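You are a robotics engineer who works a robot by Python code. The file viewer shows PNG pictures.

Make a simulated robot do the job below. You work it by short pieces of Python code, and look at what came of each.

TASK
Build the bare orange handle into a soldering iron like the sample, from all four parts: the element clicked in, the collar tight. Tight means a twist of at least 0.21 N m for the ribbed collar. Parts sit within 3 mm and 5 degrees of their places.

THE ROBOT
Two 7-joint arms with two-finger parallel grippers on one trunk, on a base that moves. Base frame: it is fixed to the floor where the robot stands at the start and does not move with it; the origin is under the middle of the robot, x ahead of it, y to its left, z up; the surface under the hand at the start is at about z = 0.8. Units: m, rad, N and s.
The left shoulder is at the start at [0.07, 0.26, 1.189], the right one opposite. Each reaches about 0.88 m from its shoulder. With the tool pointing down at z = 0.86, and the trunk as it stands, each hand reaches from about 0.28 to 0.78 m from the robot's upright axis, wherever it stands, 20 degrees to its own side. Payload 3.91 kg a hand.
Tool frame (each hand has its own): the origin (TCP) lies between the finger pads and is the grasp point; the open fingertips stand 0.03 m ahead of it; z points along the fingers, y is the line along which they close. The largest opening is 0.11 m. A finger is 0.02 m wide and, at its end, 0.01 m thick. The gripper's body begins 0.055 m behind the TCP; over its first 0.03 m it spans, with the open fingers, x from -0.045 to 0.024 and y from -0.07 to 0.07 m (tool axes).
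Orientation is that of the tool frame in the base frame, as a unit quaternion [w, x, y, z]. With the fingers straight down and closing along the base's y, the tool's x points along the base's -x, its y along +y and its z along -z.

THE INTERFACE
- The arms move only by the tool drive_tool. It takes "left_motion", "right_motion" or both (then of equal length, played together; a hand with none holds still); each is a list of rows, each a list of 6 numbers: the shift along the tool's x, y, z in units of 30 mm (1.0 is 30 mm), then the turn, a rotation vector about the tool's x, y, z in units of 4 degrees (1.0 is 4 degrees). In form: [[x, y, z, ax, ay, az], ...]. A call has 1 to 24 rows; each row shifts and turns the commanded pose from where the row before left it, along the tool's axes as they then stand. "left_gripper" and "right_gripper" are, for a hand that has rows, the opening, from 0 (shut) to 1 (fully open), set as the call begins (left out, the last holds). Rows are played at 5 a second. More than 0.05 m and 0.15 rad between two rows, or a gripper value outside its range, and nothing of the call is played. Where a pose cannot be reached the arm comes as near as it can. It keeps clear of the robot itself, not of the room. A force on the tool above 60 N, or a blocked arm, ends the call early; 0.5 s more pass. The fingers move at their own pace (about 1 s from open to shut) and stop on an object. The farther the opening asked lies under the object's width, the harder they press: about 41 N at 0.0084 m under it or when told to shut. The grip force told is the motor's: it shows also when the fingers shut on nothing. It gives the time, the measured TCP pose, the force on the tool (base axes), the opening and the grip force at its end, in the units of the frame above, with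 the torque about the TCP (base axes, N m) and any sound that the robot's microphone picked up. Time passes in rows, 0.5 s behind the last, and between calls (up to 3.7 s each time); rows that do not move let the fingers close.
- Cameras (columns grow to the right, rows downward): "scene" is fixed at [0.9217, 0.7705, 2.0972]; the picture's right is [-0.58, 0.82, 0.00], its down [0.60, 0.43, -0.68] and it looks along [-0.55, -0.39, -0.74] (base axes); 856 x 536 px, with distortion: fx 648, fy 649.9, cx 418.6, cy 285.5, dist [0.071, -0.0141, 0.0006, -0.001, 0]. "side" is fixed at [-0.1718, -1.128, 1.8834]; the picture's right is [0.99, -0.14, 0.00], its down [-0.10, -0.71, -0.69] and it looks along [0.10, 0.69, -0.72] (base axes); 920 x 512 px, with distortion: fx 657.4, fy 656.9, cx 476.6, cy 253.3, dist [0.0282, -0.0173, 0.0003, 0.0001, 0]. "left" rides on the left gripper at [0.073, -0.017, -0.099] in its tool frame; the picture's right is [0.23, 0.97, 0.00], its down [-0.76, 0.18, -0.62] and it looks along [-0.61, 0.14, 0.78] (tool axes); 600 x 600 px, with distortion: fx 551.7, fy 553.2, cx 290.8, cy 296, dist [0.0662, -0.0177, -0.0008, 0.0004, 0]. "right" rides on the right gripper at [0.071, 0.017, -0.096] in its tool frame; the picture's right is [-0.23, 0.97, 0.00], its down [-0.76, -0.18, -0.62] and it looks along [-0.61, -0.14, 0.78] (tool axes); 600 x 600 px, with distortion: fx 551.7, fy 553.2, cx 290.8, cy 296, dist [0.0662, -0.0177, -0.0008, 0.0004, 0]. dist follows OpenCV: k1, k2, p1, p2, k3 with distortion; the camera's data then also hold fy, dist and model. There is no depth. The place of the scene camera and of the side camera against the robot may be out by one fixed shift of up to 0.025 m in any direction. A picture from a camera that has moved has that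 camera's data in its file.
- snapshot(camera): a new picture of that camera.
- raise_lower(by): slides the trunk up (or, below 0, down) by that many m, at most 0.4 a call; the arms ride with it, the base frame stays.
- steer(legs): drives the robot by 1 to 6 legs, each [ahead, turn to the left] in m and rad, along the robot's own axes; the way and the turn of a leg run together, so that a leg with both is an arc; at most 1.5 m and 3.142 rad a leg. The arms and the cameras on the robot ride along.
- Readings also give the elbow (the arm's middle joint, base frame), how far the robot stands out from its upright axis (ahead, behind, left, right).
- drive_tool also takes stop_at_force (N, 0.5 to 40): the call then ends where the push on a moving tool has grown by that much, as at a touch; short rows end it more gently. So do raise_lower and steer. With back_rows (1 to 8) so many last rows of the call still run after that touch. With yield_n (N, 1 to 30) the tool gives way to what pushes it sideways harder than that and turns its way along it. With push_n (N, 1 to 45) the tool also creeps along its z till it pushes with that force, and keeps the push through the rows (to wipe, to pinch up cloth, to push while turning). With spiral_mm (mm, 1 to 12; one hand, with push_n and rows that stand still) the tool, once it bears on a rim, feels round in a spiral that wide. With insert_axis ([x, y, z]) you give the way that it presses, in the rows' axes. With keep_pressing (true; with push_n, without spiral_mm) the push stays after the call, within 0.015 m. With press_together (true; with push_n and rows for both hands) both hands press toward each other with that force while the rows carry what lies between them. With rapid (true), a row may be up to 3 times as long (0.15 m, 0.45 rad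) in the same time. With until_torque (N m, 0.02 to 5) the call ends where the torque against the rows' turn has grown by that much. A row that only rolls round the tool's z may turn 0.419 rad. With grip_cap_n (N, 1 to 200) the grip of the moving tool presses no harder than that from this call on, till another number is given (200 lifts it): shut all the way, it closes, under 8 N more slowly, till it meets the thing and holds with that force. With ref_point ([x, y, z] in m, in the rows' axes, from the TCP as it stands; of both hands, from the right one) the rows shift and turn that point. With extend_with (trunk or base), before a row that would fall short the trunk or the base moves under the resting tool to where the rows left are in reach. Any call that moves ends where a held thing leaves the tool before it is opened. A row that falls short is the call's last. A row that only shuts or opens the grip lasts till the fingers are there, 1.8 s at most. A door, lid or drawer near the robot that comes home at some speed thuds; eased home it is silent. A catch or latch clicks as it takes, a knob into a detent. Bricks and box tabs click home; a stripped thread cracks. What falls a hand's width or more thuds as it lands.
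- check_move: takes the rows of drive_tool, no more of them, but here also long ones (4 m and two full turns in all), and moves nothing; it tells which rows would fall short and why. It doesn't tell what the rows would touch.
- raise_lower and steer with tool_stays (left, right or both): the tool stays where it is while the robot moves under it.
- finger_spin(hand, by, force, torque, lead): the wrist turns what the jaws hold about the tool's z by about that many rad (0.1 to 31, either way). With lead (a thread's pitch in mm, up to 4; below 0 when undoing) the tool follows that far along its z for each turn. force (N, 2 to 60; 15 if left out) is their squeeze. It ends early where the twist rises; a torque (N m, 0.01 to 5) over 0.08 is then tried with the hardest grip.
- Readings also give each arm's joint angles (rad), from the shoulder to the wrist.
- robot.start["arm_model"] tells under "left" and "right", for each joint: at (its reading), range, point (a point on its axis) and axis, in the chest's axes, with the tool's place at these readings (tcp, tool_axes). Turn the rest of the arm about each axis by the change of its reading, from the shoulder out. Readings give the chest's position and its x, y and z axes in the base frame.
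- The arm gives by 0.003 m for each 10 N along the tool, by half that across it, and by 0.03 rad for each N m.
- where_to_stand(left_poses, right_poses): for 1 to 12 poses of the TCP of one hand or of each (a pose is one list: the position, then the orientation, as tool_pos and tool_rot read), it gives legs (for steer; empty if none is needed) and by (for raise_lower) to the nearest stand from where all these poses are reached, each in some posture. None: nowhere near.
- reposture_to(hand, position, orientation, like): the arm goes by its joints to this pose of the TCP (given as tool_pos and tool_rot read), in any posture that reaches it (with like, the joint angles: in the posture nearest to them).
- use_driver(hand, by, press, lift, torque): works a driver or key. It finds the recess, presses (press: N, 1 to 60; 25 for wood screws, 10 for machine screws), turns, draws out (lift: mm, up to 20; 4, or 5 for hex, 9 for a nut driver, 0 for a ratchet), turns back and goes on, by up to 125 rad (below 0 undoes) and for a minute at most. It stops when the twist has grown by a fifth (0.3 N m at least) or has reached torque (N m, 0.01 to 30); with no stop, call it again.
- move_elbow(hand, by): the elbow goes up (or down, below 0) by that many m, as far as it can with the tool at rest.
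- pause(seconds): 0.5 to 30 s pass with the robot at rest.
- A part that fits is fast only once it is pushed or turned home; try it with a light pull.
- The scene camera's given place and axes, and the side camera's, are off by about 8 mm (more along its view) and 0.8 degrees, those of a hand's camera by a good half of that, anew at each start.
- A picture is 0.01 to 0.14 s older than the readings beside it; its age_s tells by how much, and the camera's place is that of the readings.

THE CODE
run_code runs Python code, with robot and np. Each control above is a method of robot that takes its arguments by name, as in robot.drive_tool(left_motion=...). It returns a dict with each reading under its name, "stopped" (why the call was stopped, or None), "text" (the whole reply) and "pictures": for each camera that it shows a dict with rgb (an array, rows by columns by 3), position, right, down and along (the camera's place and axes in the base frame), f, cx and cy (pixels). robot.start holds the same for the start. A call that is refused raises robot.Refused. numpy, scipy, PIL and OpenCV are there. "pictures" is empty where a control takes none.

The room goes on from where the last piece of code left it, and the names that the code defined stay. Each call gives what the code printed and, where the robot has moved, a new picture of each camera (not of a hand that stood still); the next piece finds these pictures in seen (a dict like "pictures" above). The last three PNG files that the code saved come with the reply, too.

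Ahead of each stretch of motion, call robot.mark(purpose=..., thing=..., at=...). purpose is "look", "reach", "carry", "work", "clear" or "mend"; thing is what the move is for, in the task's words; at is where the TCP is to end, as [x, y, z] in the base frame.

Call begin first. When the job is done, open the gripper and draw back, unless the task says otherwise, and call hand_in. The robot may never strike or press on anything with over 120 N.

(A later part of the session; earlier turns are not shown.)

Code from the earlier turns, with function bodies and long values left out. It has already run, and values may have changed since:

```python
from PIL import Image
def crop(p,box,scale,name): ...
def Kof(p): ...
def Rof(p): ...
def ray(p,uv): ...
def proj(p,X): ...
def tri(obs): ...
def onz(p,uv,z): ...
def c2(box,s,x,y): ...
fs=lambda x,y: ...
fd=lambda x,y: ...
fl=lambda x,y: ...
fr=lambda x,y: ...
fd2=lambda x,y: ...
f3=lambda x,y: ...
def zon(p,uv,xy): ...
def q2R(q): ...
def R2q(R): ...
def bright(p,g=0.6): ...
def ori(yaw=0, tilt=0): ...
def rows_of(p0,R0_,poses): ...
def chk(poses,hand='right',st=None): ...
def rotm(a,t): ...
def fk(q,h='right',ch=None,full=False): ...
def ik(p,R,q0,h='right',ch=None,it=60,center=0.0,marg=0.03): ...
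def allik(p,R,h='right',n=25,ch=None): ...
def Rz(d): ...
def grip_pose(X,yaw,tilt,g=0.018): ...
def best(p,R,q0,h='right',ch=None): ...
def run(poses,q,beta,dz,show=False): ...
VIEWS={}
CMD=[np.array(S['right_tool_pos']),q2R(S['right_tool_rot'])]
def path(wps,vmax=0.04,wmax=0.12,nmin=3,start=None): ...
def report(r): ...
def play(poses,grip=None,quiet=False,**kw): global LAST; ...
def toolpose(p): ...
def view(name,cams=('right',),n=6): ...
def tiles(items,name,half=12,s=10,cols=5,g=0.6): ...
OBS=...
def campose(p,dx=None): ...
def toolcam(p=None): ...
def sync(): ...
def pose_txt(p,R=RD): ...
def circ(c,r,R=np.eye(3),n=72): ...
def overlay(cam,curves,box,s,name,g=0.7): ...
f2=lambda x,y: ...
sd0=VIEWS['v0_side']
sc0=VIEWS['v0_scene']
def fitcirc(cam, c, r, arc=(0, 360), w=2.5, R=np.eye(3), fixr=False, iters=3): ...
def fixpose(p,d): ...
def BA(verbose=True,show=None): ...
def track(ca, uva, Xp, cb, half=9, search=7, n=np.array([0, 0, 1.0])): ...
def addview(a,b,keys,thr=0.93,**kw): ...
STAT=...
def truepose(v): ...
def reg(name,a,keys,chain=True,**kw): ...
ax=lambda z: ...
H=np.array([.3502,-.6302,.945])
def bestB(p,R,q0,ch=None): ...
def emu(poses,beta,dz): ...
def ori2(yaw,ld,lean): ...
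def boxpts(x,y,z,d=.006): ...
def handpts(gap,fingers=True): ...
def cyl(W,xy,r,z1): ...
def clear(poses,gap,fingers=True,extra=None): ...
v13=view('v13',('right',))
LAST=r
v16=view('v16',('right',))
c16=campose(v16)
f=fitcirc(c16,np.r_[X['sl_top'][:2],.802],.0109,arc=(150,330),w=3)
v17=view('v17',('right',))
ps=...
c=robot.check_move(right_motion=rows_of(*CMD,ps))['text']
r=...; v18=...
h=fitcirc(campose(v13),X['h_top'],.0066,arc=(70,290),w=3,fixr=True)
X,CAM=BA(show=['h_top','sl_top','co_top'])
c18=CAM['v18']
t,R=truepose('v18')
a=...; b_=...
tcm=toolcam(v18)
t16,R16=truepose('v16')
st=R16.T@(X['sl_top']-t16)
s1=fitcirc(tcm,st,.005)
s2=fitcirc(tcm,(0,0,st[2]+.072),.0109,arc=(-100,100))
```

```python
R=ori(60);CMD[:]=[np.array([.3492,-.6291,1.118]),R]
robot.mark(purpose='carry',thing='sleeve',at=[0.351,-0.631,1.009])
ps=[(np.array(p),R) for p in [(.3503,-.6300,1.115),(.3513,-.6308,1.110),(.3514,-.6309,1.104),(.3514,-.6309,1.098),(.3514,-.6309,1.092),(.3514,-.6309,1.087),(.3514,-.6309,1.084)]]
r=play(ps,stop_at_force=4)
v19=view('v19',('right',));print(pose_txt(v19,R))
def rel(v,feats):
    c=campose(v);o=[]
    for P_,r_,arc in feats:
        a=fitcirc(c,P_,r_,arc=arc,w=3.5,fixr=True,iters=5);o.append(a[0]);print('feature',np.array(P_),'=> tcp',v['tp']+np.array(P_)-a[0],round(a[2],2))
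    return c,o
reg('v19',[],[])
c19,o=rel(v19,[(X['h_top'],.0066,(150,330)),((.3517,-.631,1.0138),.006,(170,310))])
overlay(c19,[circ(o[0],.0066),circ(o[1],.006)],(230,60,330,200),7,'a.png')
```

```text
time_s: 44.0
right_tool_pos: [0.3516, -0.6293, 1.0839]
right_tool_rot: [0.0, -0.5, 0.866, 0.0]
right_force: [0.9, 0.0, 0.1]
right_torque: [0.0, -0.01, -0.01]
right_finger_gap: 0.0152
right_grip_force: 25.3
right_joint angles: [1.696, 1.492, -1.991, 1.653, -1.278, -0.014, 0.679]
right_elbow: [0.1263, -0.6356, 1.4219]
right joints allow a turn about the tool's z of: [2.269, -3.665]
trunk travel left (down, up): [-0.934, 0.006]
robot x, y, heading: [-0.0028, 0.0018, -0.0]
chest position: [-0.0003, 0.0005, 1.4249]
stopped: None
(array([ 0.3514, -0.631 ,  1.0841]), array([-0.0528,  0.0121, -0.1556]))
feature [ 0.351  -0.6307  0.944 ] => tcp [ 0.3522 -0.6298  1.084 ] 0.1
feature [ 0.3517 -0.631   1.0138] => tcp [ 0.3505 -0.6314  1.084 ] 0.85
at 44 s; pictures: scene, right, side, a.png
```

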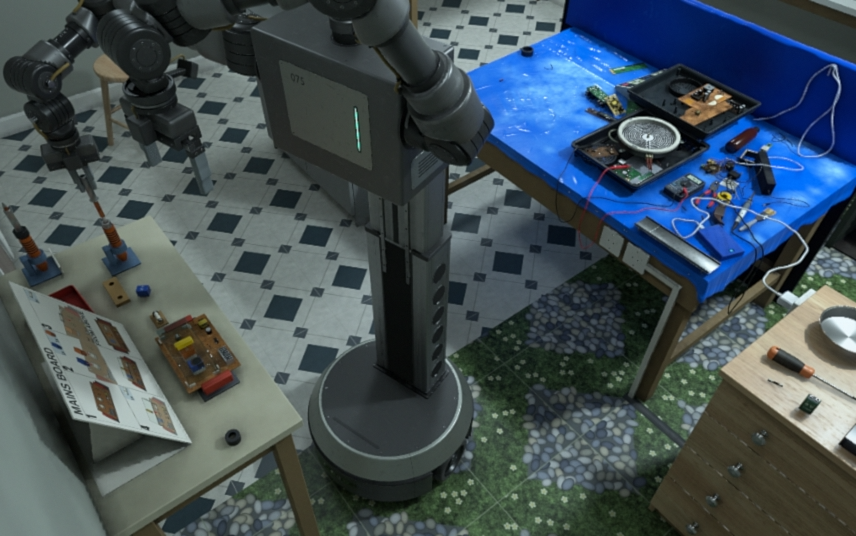

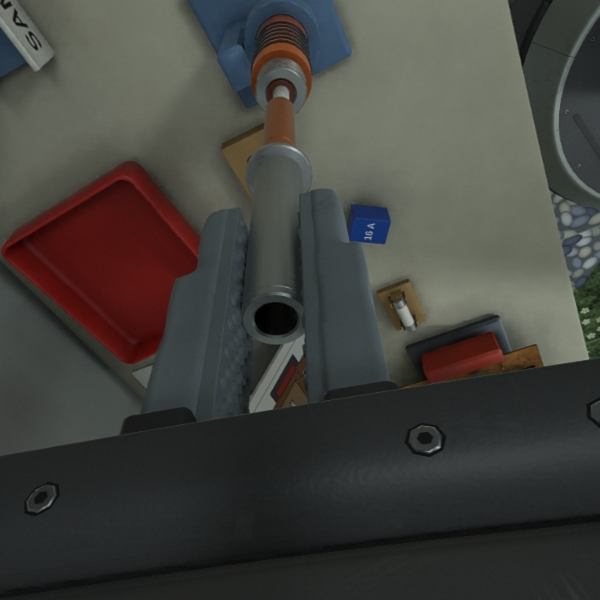

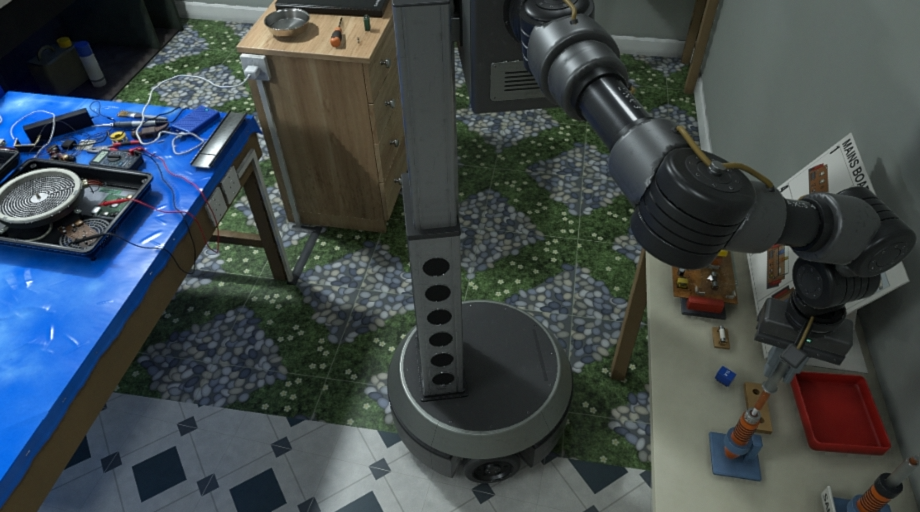

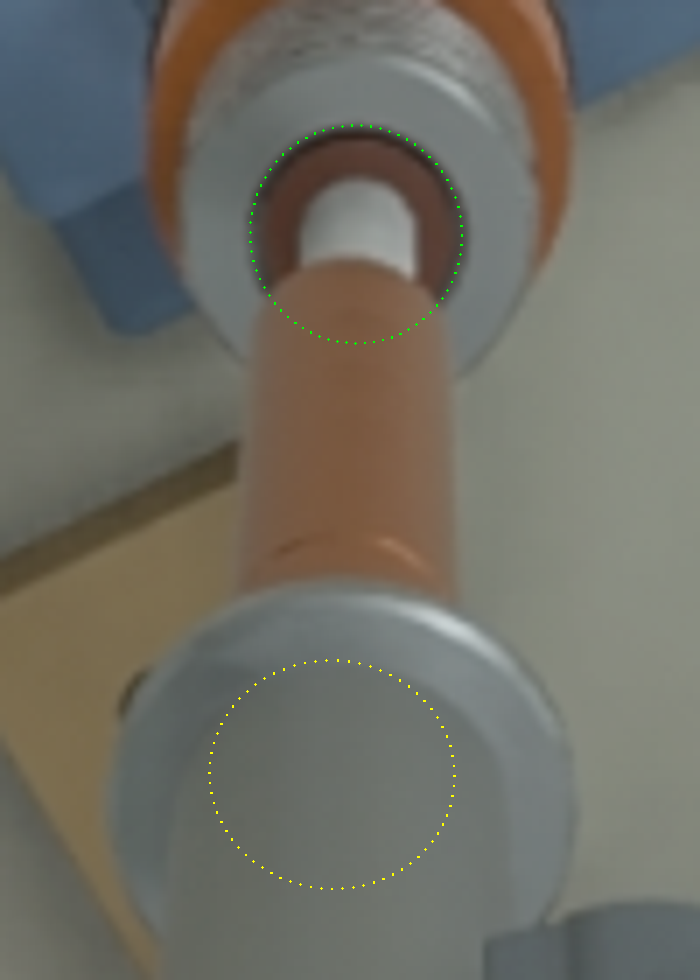

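```python
CMD[:]=[np.array([.3519,-.6300,1.084]),R]
zs=[1.082,1.0795,1.077,1.073,1.068,1.063,1.058,1.053,1.048,1.043,1.038,1.033,1.028,1.023,1.019,1.0155,1.013,1.011,1.0095,1.0082,1.007]
ps=[(np.array([.3513 if z>1.05 else .3510,-.6307,z]),R) for z in zs]
r=play(ps,stop_at_force=5)
v20=view('v20',('right','side'));print(pose_txt(v20,R))
crop(bright(v20),(200,100,360,420),3.3,'a.png')
crop(bright(VIEWS['v20_side']),(725,350,805,440),11,'c.png')
```

```text
time_s: 48.5
right_tool_pos: [0.3528, -0.632, 1.0081]
right_tool_rot: [0.0, -0.499, 0.867, 0.0]
right_force: [-1.2, 0.4, 2.7]
right_torque: [0.02, -0.01, 0.03]
right_finger_gap: 0.0152
right_grip_force: 26.3
right_joint angles: [1.574, 1.405, -2.173, 1.559, -0.972, 0.005, 0.681]
right_elbow: [0.1573, -0.6286, 1.4066]
right joints allow a turn about the tool's z of: [2.269, -3.665]
trunk travel left (down, up): [-0.934, 0.006]
robot x, y, heading: [-0.0028, 0.0018, -0.0]
chest position: [0.0002, 0.0006, 1.4244]
stopped: None
(array([ 0.3494, -0.6316,  1.0092]), array([-0.0639,  0.0411, -0.0228]))
at 49 s; pictures: scene, right, side, a.png, c.png
```

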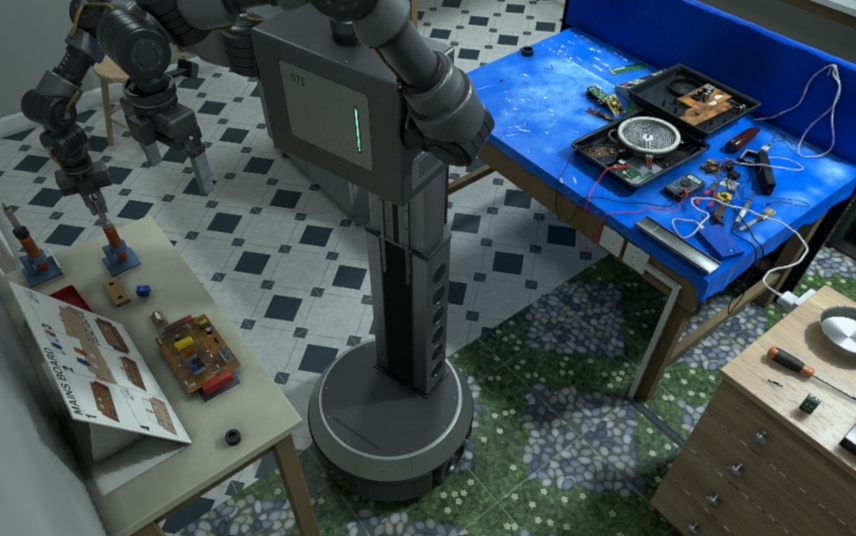

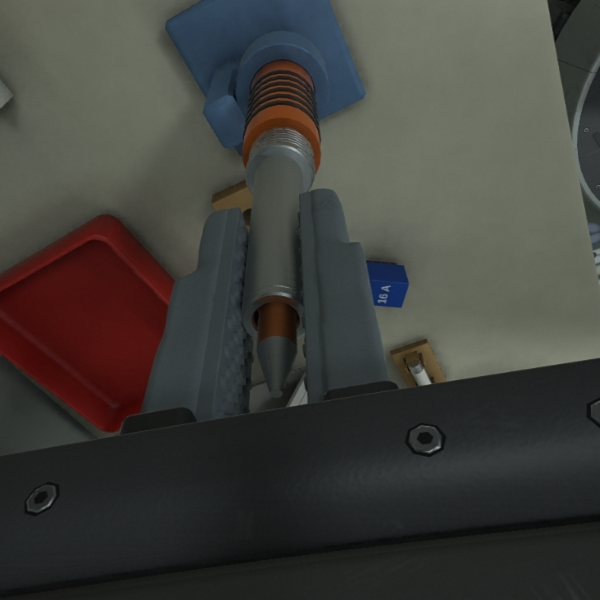

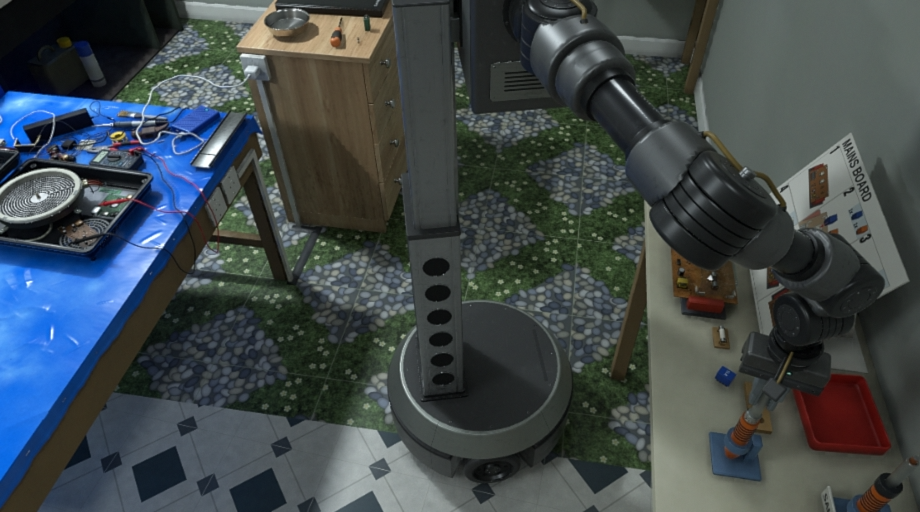

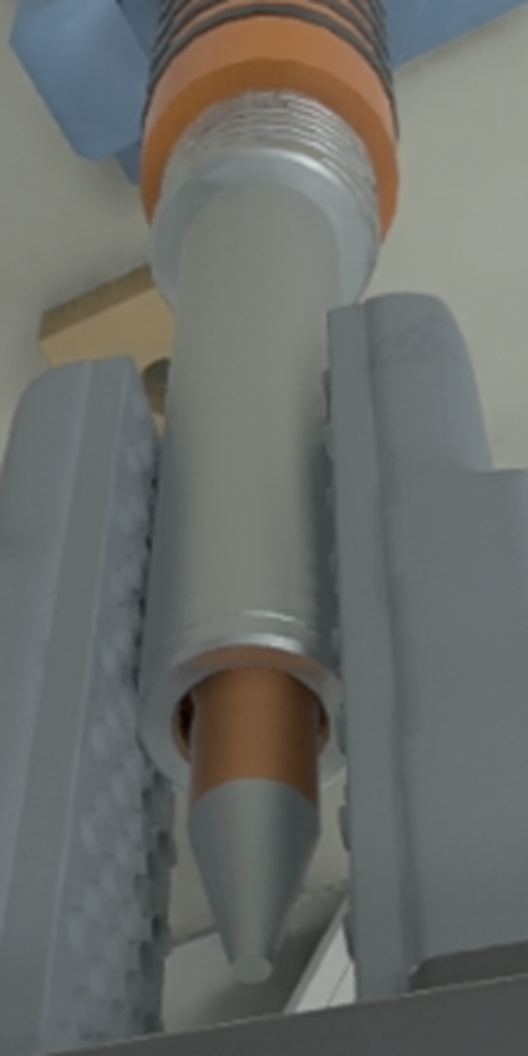

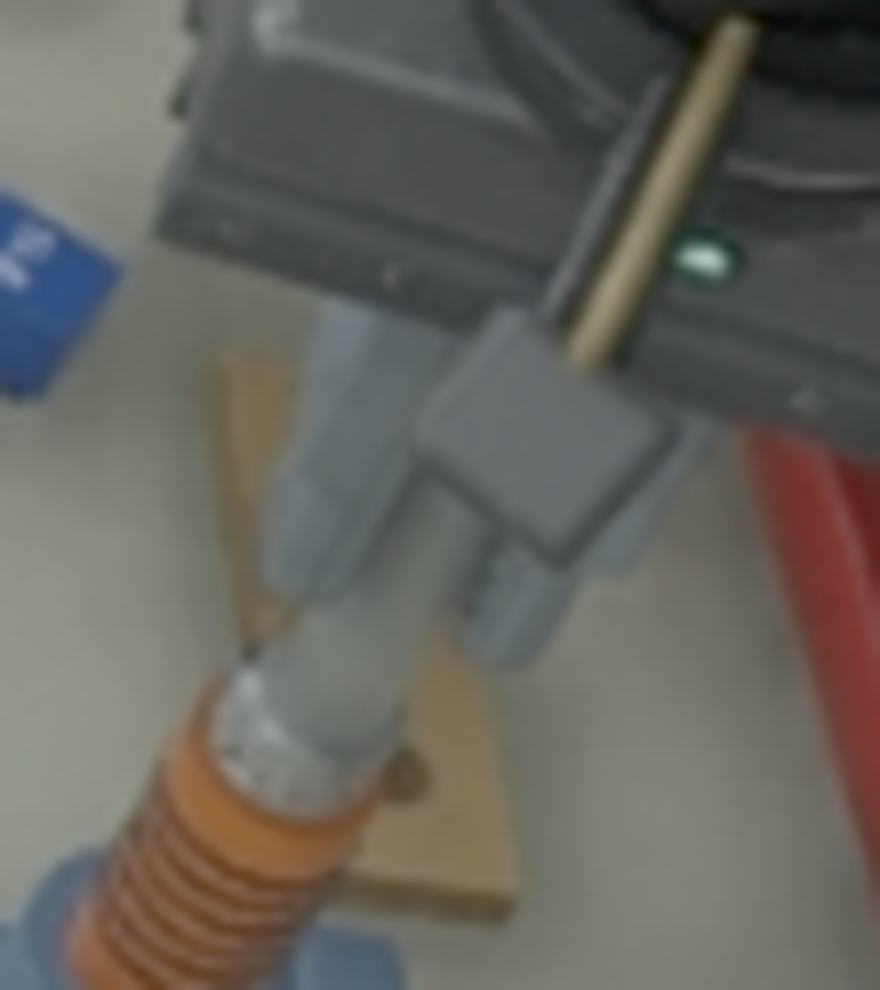

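```python
CMD[:]=[np.array([.3511,-.6312,1.0078]),ori(60)]
G=0.024;HG=0.0127
CO=np.array([X['co_top'][0],X['co_top'][1],.8+HG])
hov=grip_pose(CO+[0,0,.055],200,30,G)
w=[((.3511,-.6312,1.05),ori(64)),((.352,-.605,1.092),ori2(72,240,5)),((.375,-.50,1.07),ori2(92,240,15)),((.45,-.3,1.01),ori2(130,230,25)),((.53,-.07,.96),ori2(180,205,30)),hov]
for vm,wm in [(.04,.12),(.041,.123)]:
    ps=path(w,vmax=vm,wmax=wm);print(len(ps),clear(ps,.05))
print(robot.check_move(right_motion=rows_of(*CMD,ps[1::2][-13:]+[hov,grip_pose(CO,200,30,G),grip_pose((.45,-.35,1.03),230,30,G),grip_pose(H+[0,0,.125],255,30,G)]+[grip_pose(H,y,30,G) for y in range(255,-21,-55)]))['text'])
print(onz(CAM['v16'],(170,22),.8))
tcm=toolcam(v20)
for uv in [(280,406),(100,436),(500,374)]: print(onz(tcm,uv,-.055))
print(clear([grip_pose([H[0],H[1],.932+HG],y,30,G) for y in range(260,-61,-10)],.045))
```

```text
23 {'iron': (0.016, 1), 'sample': (0.115, 0), 'card': (0.069, 22), 'board': (0.042, 18), 'sleeve': (0.009, 20)}
22 {'iron': (0.016, 0), 'sample': (0.115, 0), 'card': (0.069, 21), 'board': (0.042, 17), 'sleeve': (0.009, 19)}
right hand would fall short: row 15 (row 15: joint 3, 7 at its end (1 is at the shoulder); short by 0.006 m and 0.017 rad; another posture of the arm reaches the last pose; with extend_with the robot looks for a place from which the rows are in reach)
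[ 0.5375 -0.1016  0.8   ]
[ 0.0231  0.0071 -0.055 ]
[ 0.0231 -0.0196 -0.055 ]
[ 0.0225  0.0366 -0.055 ]
{'iron': (0.011, 32), 'sample': (0.034, 27), 'card': (0.153, 26), 'board': (0.2, 15), 'sleeve': (0.484, 22)}
at 49 s; pictures: scene, side
```

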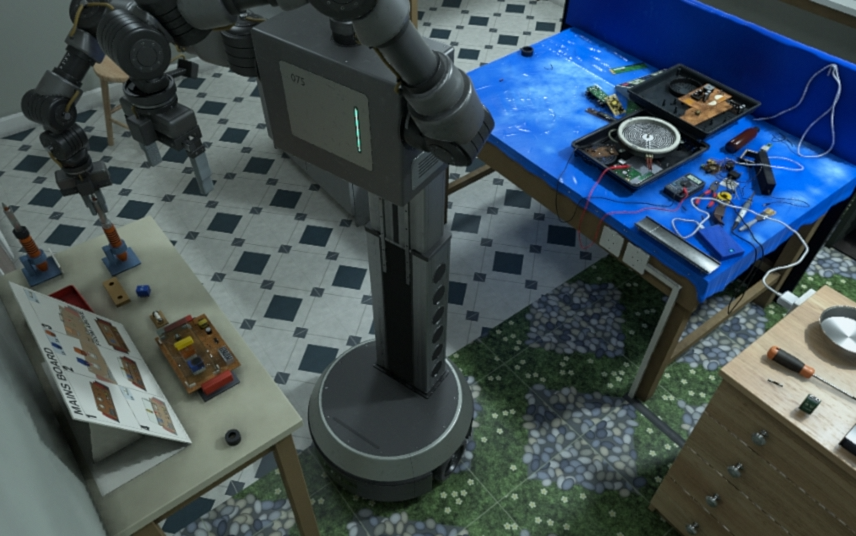

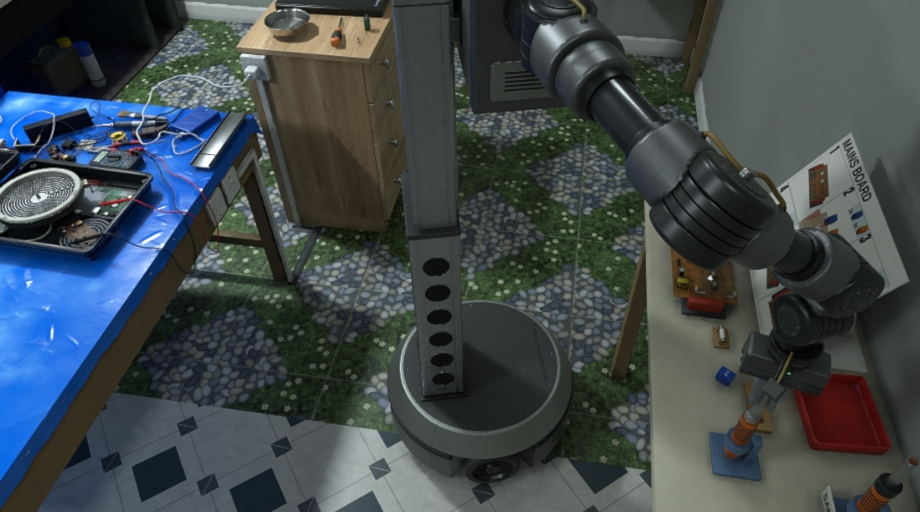

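```python
ps=path(w,vmax=.04,wmax=.12)
c=robot.check_move(right_motion=rows_of(*CMD,ps))['text'];print(c);assert c.startswith('every')
robot.mark(purpose='clear',thing='sleeve',at=[0.351,-0.631,1.008])
r=play([tuple(CMD)],grip=0.47,quiet=True);print(r['right_finger_gap'],r['stopped'])
v21=view('v21',('right',));reg('v21',[],[])
assert r['right_finger_gap']>0.045
robot.mark(purpose='reach',thing='collar',at=[float(x) for x in grip_pose(CO,200,30,G)[0]])
r=play(ps)
v22=view('v22',('right','scene','side'));reg('v22',[],[]);print(pose_txt(v22,hov[1]),hov[0])
c22=campose(v22)
overlay(c22,[circ(X['co_top'],.016),circ(X['co_top'],.0087),circ(X['card2'],.0005)],(150,120,450,400),3.5,'a.png')
crop(bright(v21),(200,100,360,420),3.3,'b.png')
```

```text
every row is in reach
0.0512 None
time_s: 54.3
right_tool_pos: [0.5546, 0.0178, 0.889]
right_tool_rot: [-0.046, 0.951, 0.167, 0.256]
right_force: [-0.1, 0.0, -0.3]
right_torque: [0.0, 0.0, -0.02]
right_finger_gap: 0.0512
right_grip_force: 0.1
right_joint angles: [1.21, -0.052, -2.196, 1.211, -0.553, -0.565, -0.709]
right_elbow: [0.4151, -0.215, 1.275]
right joints allow a turn about the tool's z of: [4.363, -2.618]
trunk travel left (down, up): [-0.934, 0.006]
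robot x, y, heading: [-0.0028, 0.0018, -0.0]
chest position: [0.0007, 0.0005, 1.4241]
stopped: None
(array([0.5539, 0.0173, 0.8889]), array([ 0.1676, -0.1016, -0.1338])) [0.5527 0.0176 0.8885]
at 55 s; pictures: scene, right, side, a.png, b.png
```

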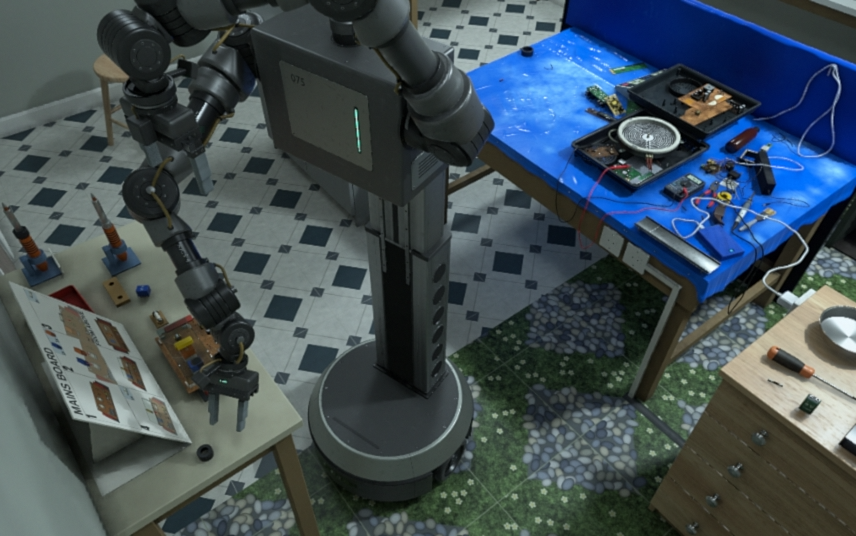

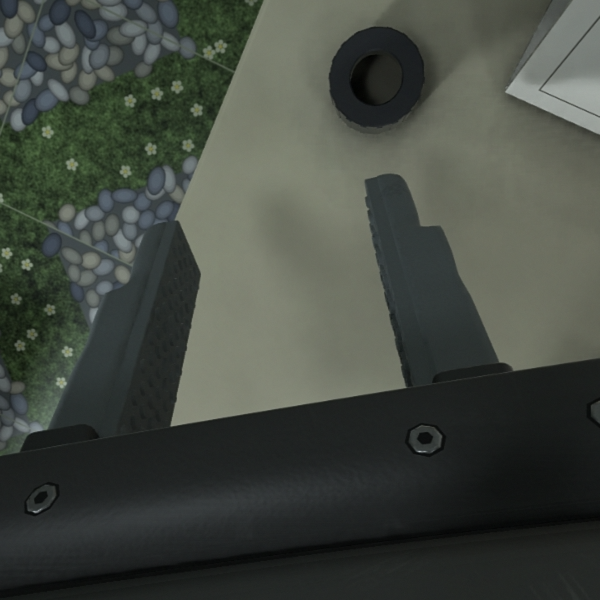

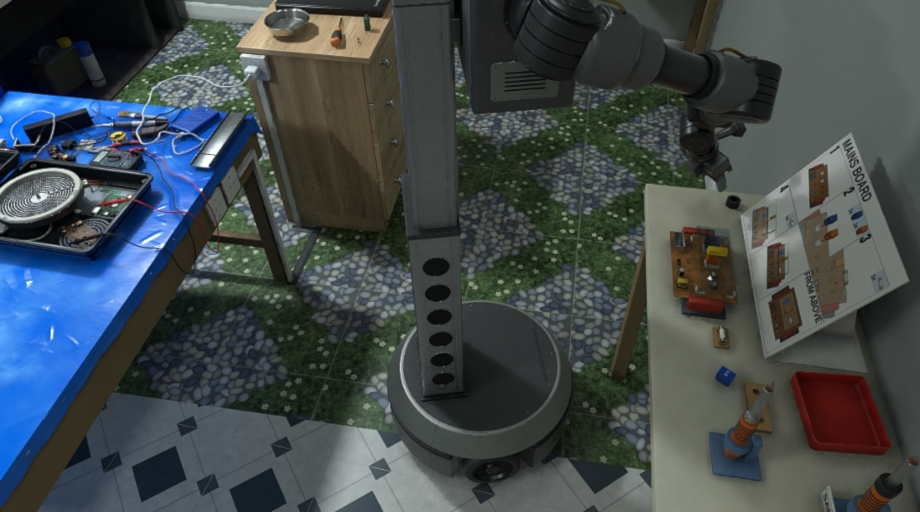

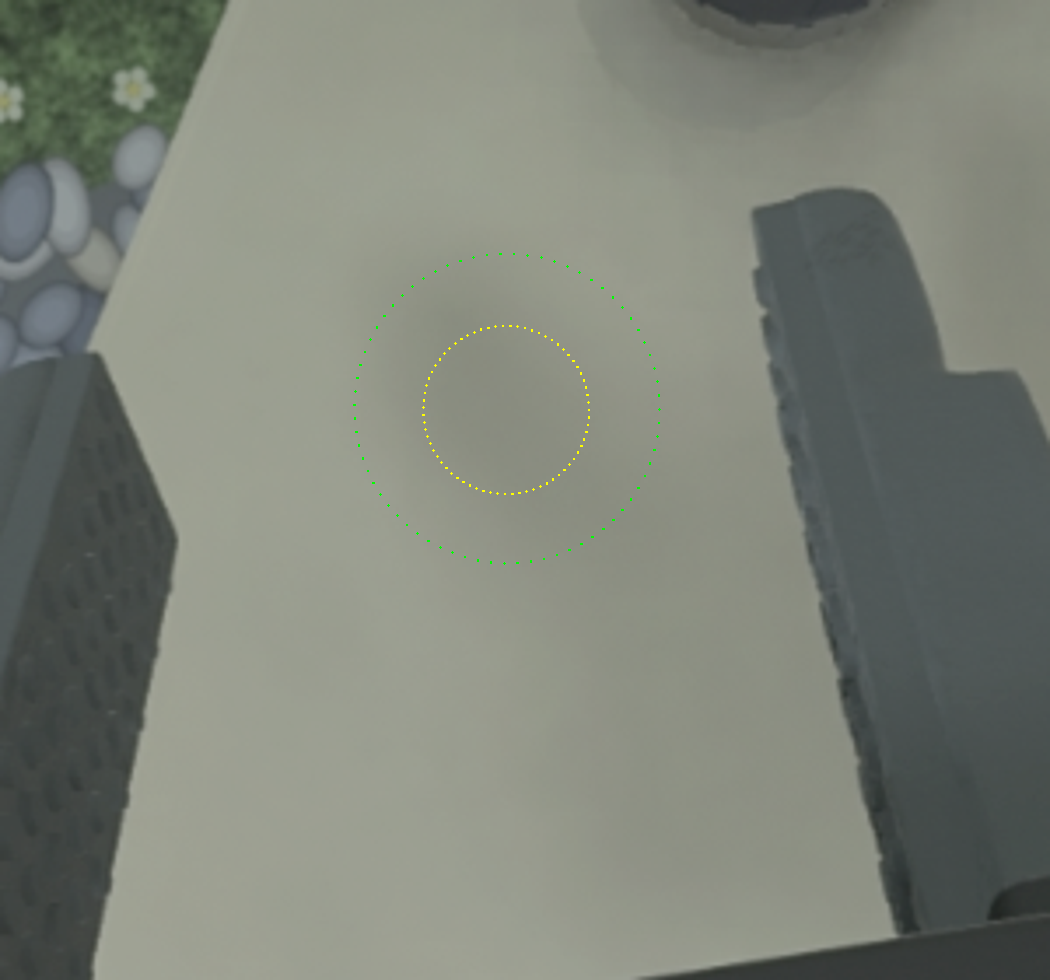

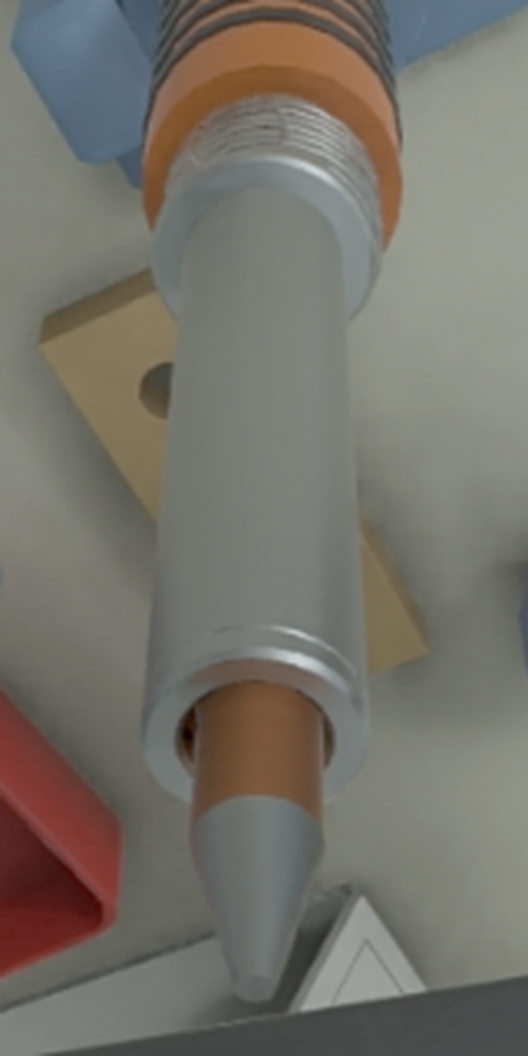

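```python
c0=onz(c22,(376.5,78),.819)
a=fitcirc(c22,c0,.016,w=3);b_=fitcirc(c22,c0,.0087,w=3);print(a,b_)
OBS['co2']={'v22':tuple(proj(c22,a[0])[0]),'v22_':None};del OBS['co2']['v22_']
OBS['card2']['v22']=(505,91.5)
sd22,sc22=VIEWS['v22_side'],VIEWS['v22_scene']
us,uc=proj(CAM['v0_side'],a[0])[0],proj(CAM['v0_scene'],a[0])[0]
tiles([(sd22,us),(sc22,uc),(v22,(505,91.5)),(sd0,OBS['co_top']['v0_side']),(sc0,OBS['co_top']['v0_scene'])],'a.png',half=11)
overlay(c22,[circ(a[0],a[1]),circ(b_[0],b_[1]),circ(np.r_[a[0][:2],.8],a[1]),circ(X['card2'],.0005)],(310,0,600,160),4,'b.png')
d=[np.clip(np.abs(x['rgb'].astype(int)-y['rgb'])*3,0,255).astype(np.uint8) for x,y in ((sd22,sd0),(sc22,sc0))]
Image.fromarray(np.hstack([d[0][170:510,640:920],d[1][180:520,0:300]])).resize((1160,680)).save('c.png')
```

```text
(array([0.6212, 0.0016, 0.819 ]), np.float64(0.015972343815680613), np.float64(0.28920612985695826)) (array([0.6211, 0.0018, 0.819 ]), np.float64(0.008750994884197534), np.float64(0.30149493498902086))
at 55 s; pictures: a.png, b.png, c.png
```

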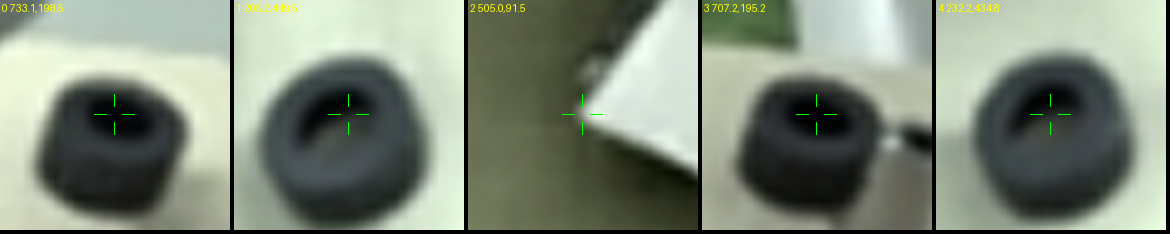

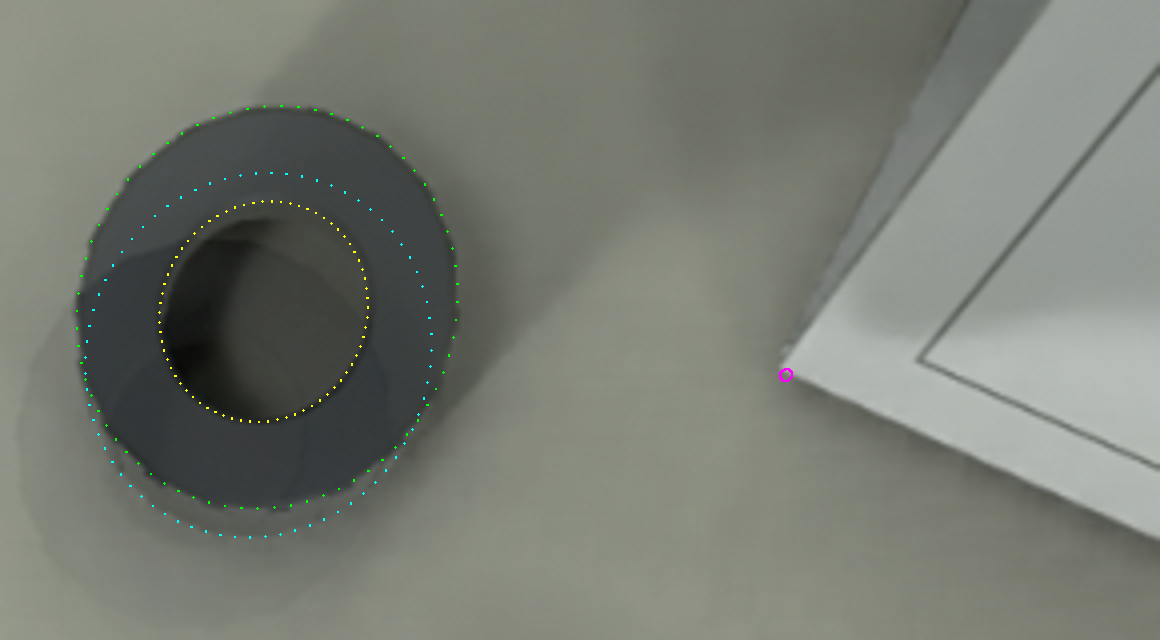

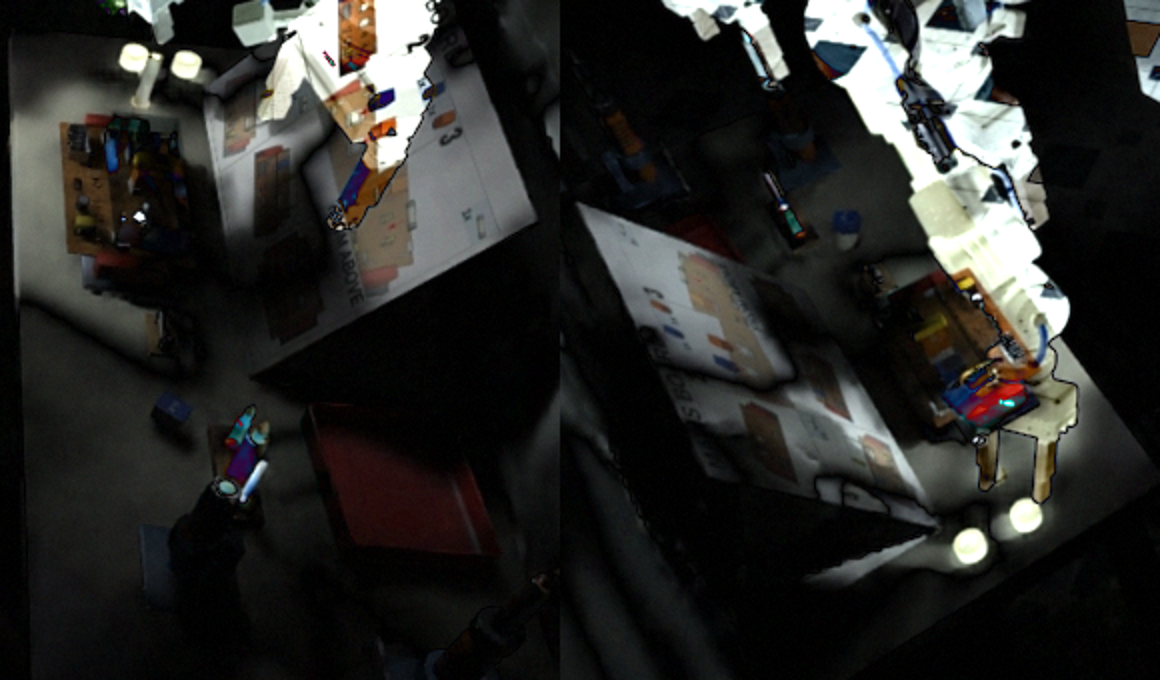

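```python
CO=np.array([.6211,.0017,.8005+HG]);CMD[:]=[v22['tp'].copy(),hov[1]]
for y in (180,200,215,230): print(y,clear([grip_pose(CO,y,30,G)],.046))
YC=205
gp=grip_pose(CO,YC,30,G)
ps=path([grip_pose(CO+[-.012,.001,.036],YC,30,G),grip_pose(CO+[-.001,0,.016],YC,30,G),gp],vmax=.016);print(len(ps),clear(ps,.046))
c=robot.check_move(right_motion=rows_of(*CMD,ps+[grip_pose(CO+[-.03,0,.08],YC,30,G),grip_pose((.45,-.35,1.03),220,30,G),grip_pose(H+[0,0,.125],230,30,G)]+[grip_pose(H,y,30,G) for y in range(230,10,-50)]))['text'];print(c);assert c.startswith('every')
robot.mark(purpose='reach',thing='collar',at=[float(x) for x in gp[0]])
r=play(ps,grip=0.42)
v23=view('v23',('right','side'));reg('v23',[],[]);print(pose_txt(v23,gp[1]),gp[0])
c23=campose(v23);a=fitcirc(c23,np.r_[CO[:2],.819],.016,w=6,iters=5);b_=fitcirc(c23,a[0],.00875);print(a,b_,'axis pt',v23['tp']+v23['tR']@[0,0,G])
overlay(c23,[circ(a[0],a[1]),circ(b_[0],b_[1])],(140,130,440,380),3.5,'a.png')
crop(bright(VIEWS['v23_side']),(690,160,760,225),13,'b.png')
```

```text
180 {'iron': (0.558, 0), 'sample': (0.67, 0), 'card': (0.006, 0), 'board': (0.022, 0), 'sleeve': (0.0, 0)}
200 {'iron': (0.522, 0), 'sample': (0.633, 0), 'card': (0.006, 0), 'board': (0.008, 0), 'sleeve': (0.0, 0)}
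215 {'iron': (0.496, 0), 'sample': (0.604, 0), 'card': (0.006, 0), 'board': (0.014, 0), 'sleeve': (0.0, 0)}
230 {'iron': (0.487, 0), 'sample': (0.58, 0), 'card': (0.007, 0), 'board': (0.03, 0), 'sleeve': (0.0, 0)}
7 {'iron': (0.51, 3), 'sample': (0.626, 4), 'card': (0.006, 6), 'board': (0.009, 5), 'sleeve': (0.0, 4)}
every row is in reach
time_s: 56.6
right_tool_pos: [0.6088, -0.0028, 0.8329]
right_tool_rot: [-0.057, 0.943, 0.208, 0.254]
right_force: [-0.4, 0.4, 0.0]
right_torque: [-0.02, -0.01, 0.03]
right_finger_gap: 0.0465
right_grip_force: 0.0
right_joint angles: [1.054, -0.087, -2.169, 0.757, -0.38, -0.281, -1.07]
right_elbow: [0.3876, -0.201, 1.2247]
right joints allow a turn about the tool's z of: [4.014, -2.269]
trunk travel left (down, up): [-0.934, 0.006]
robot x, y, heading: [-0.0028, 0.0018, -0.0]
chest position: [0.0006, -0.0006, 1.4243]
stopped: None
(array([ 0.6097, -0.0036,  0.8338]), array([ 0.0633,  0.0147, -0.0854])) [ 0.6102 -0.0034  0.834 ]
(array([0.6203, 0.0021, 0.819 ]), np.float64(0.016685750432408754), np.float64(2.620670564448449)) (array([0.6203, 0.0027, 0.819 ]), np.float64(0.008674821735297317), np.float64(1.2964271988837872)) axis pt [0.6206 0.0014 0.813 ]
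at 57 s; pictures: scene, right, side, a.png, b.png
```

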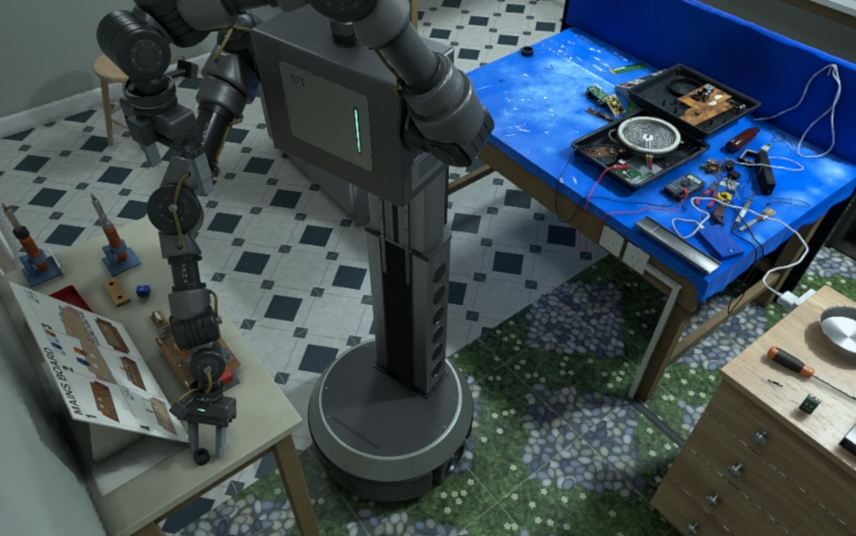

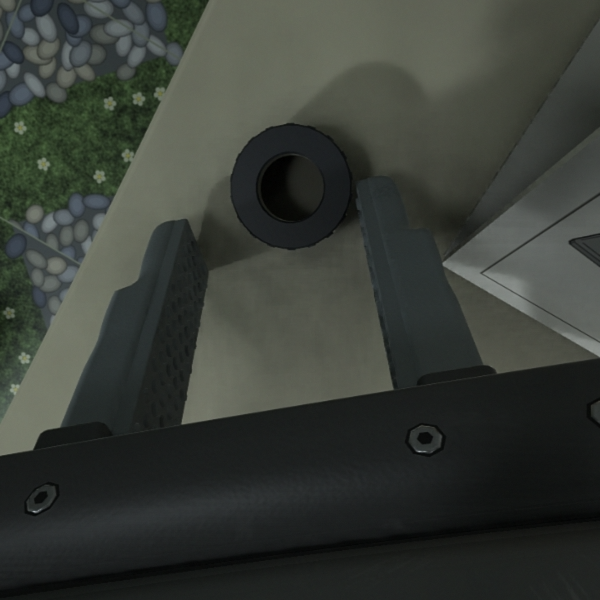

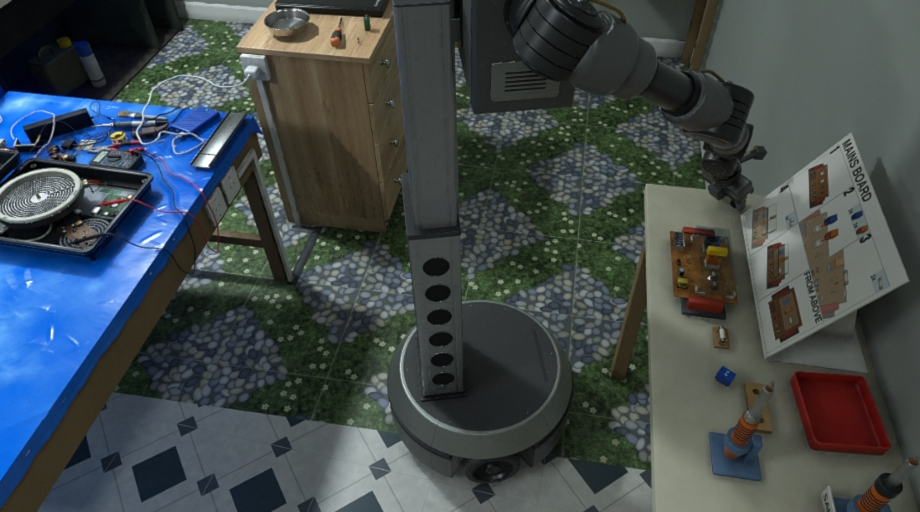

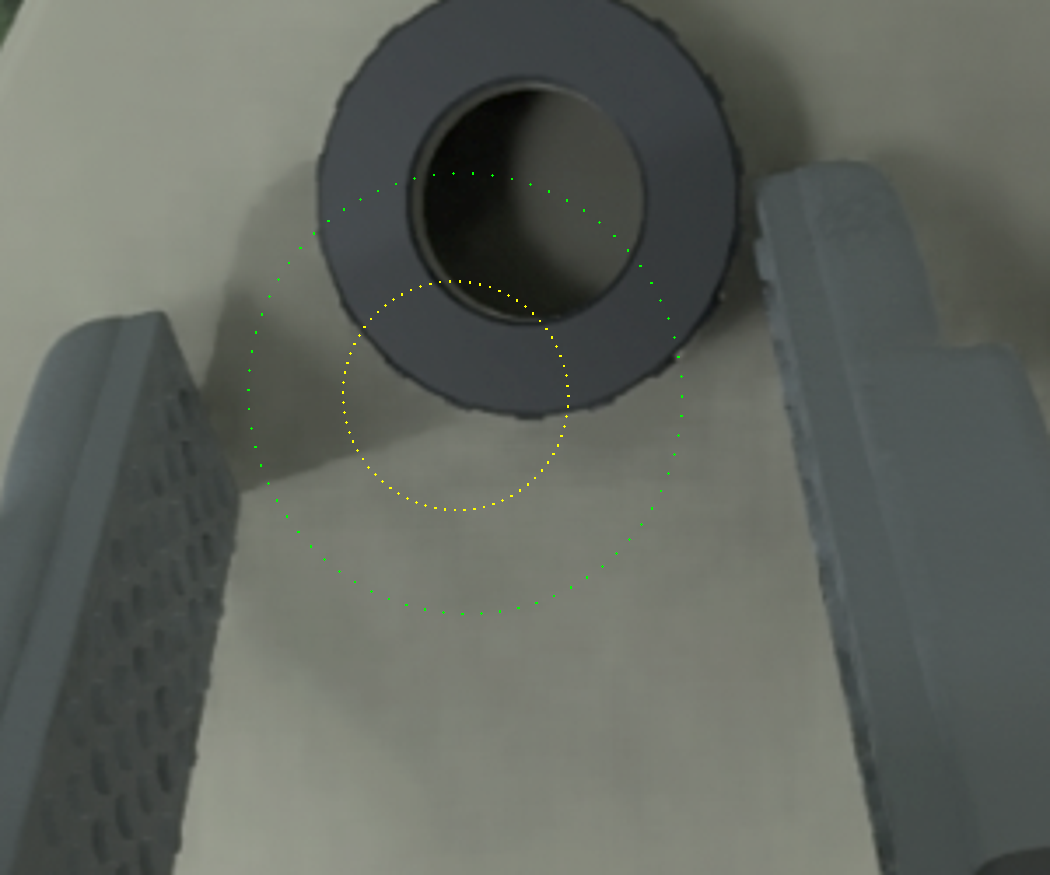

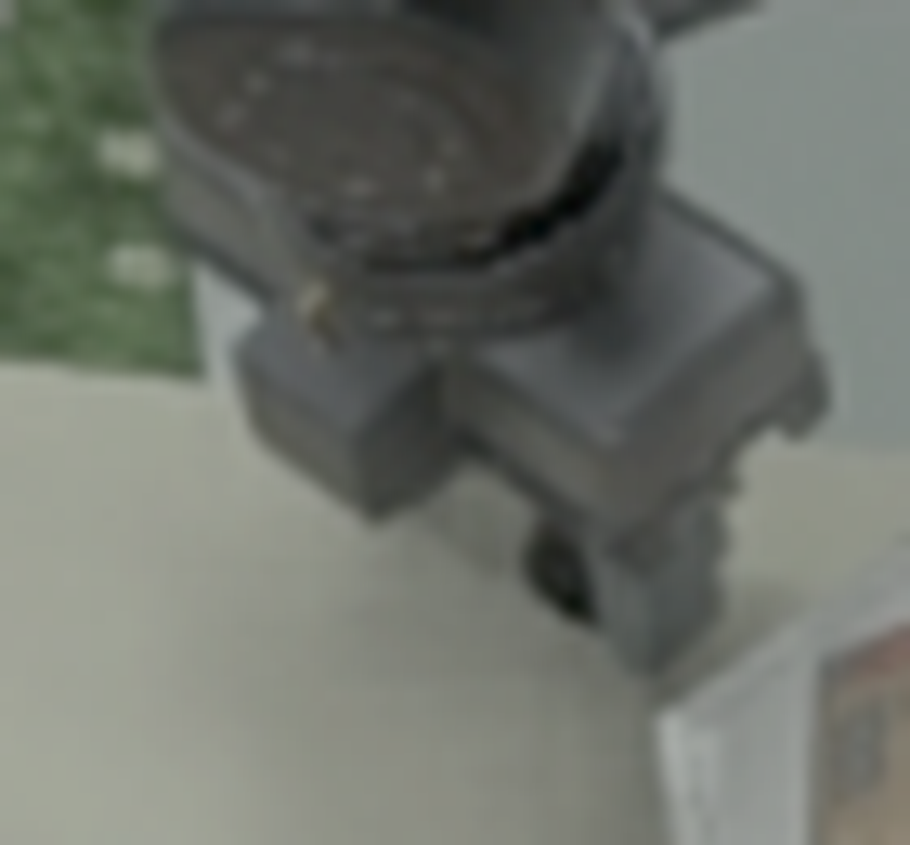

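```python
vv=view('v23b',('right','scene'));print(np.abs(vv['rgb'].astype(int)-v23['rgb']).max())
a=fitcirc(c23,onz(c23,(291,186),.819),.016,w=3);b_=fitcirc(c23,a[0],.00875);print(a,b_)
print('card corner',onz(c23,(442,263),X['card2'][2]),X['card2'])
CO=np.array([a[0][0],a[0][1],.8005+HG]);gp=grip_pose(CO,YC,30,G);CMD[:]=[v23['tp'].copy(),gp[1]]
ps=path([gp],vmax=.006);print(len(ps),clear(ps,.0465))
print(robot.check_move(right_motion=rows_of(*CMD,ps))['text'])
print(LAST['text'])
```

```text
8
(array([0.6356, 0.0006, 0.819 ]), np.float64(0.015944598210695944), np.float64(0.39752685526373566)) (array([0.6355, 0.0009, 0.819 ]), np.float64(0.008952873670048593), np.float64(0.20926897049453896))
card corner [ 0.6249 -0.0447  0.8058] [ 0.6237 -0.0445  0.8058]
4 {'iron': (0.512, 0), 'sample': (0.626, 1), 'card': (0.003, 3), 'board': (0.01, 0), 'sleeve': (0.0, 0)}
every row is in reach
time_s: 56.6
left_tool_pos: [0.4574, -0.0187, 1.4698]
left_tool_rot: [0.0, 0.0, 1.0, -0.001]
left_force: [0.0, 0.6, 0.8]
left_torque: [0.0, 0.01, 0.02]
left_finger_gap: 0.1099
left_grip_force: 0.1
left_joint angles: [2.672, -0.14, -2.243, 1.532, -0.677, 1.115, -2.89]
left_elbow: [0.2539, 0.1845, 1.745]
right_tool_pos: [0.6088, -0.0028, 0.8329]
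right_tool_rot: [-0.057, 0.943, 0.208, 0.254]
right_force: [-0.4, 0.4, 0.0]
right_torque: [-0.02, -0.01, 0.03]
right_finger_gap: 0.0465
right_grip_force: 0.0
right_joint angles: [1.054, -0.087, -2.169, 0.757, -0.38, -0.281, -1.07]
right_elbow: [0.3876, -0.201, 1.2247]
right joints allow a turn about the tool's z of: [4.014, -2.269]
trunk travel left (down, up): [-0.934, 0.006]
robot x, y, heading: [-0.0028, 0.0018, -0.0]
stands out: [0.644, 0.284, 0.324, 0.323]
chest position: [0.0006, -0.0006, 1.4243]
chest axes: [[1.0, 0.0001, -0.0003], [-0.0001, 1.0, 0.0], [0.0003, 0.0, 1.0]]
at 57 s; pictures: scene, side
```

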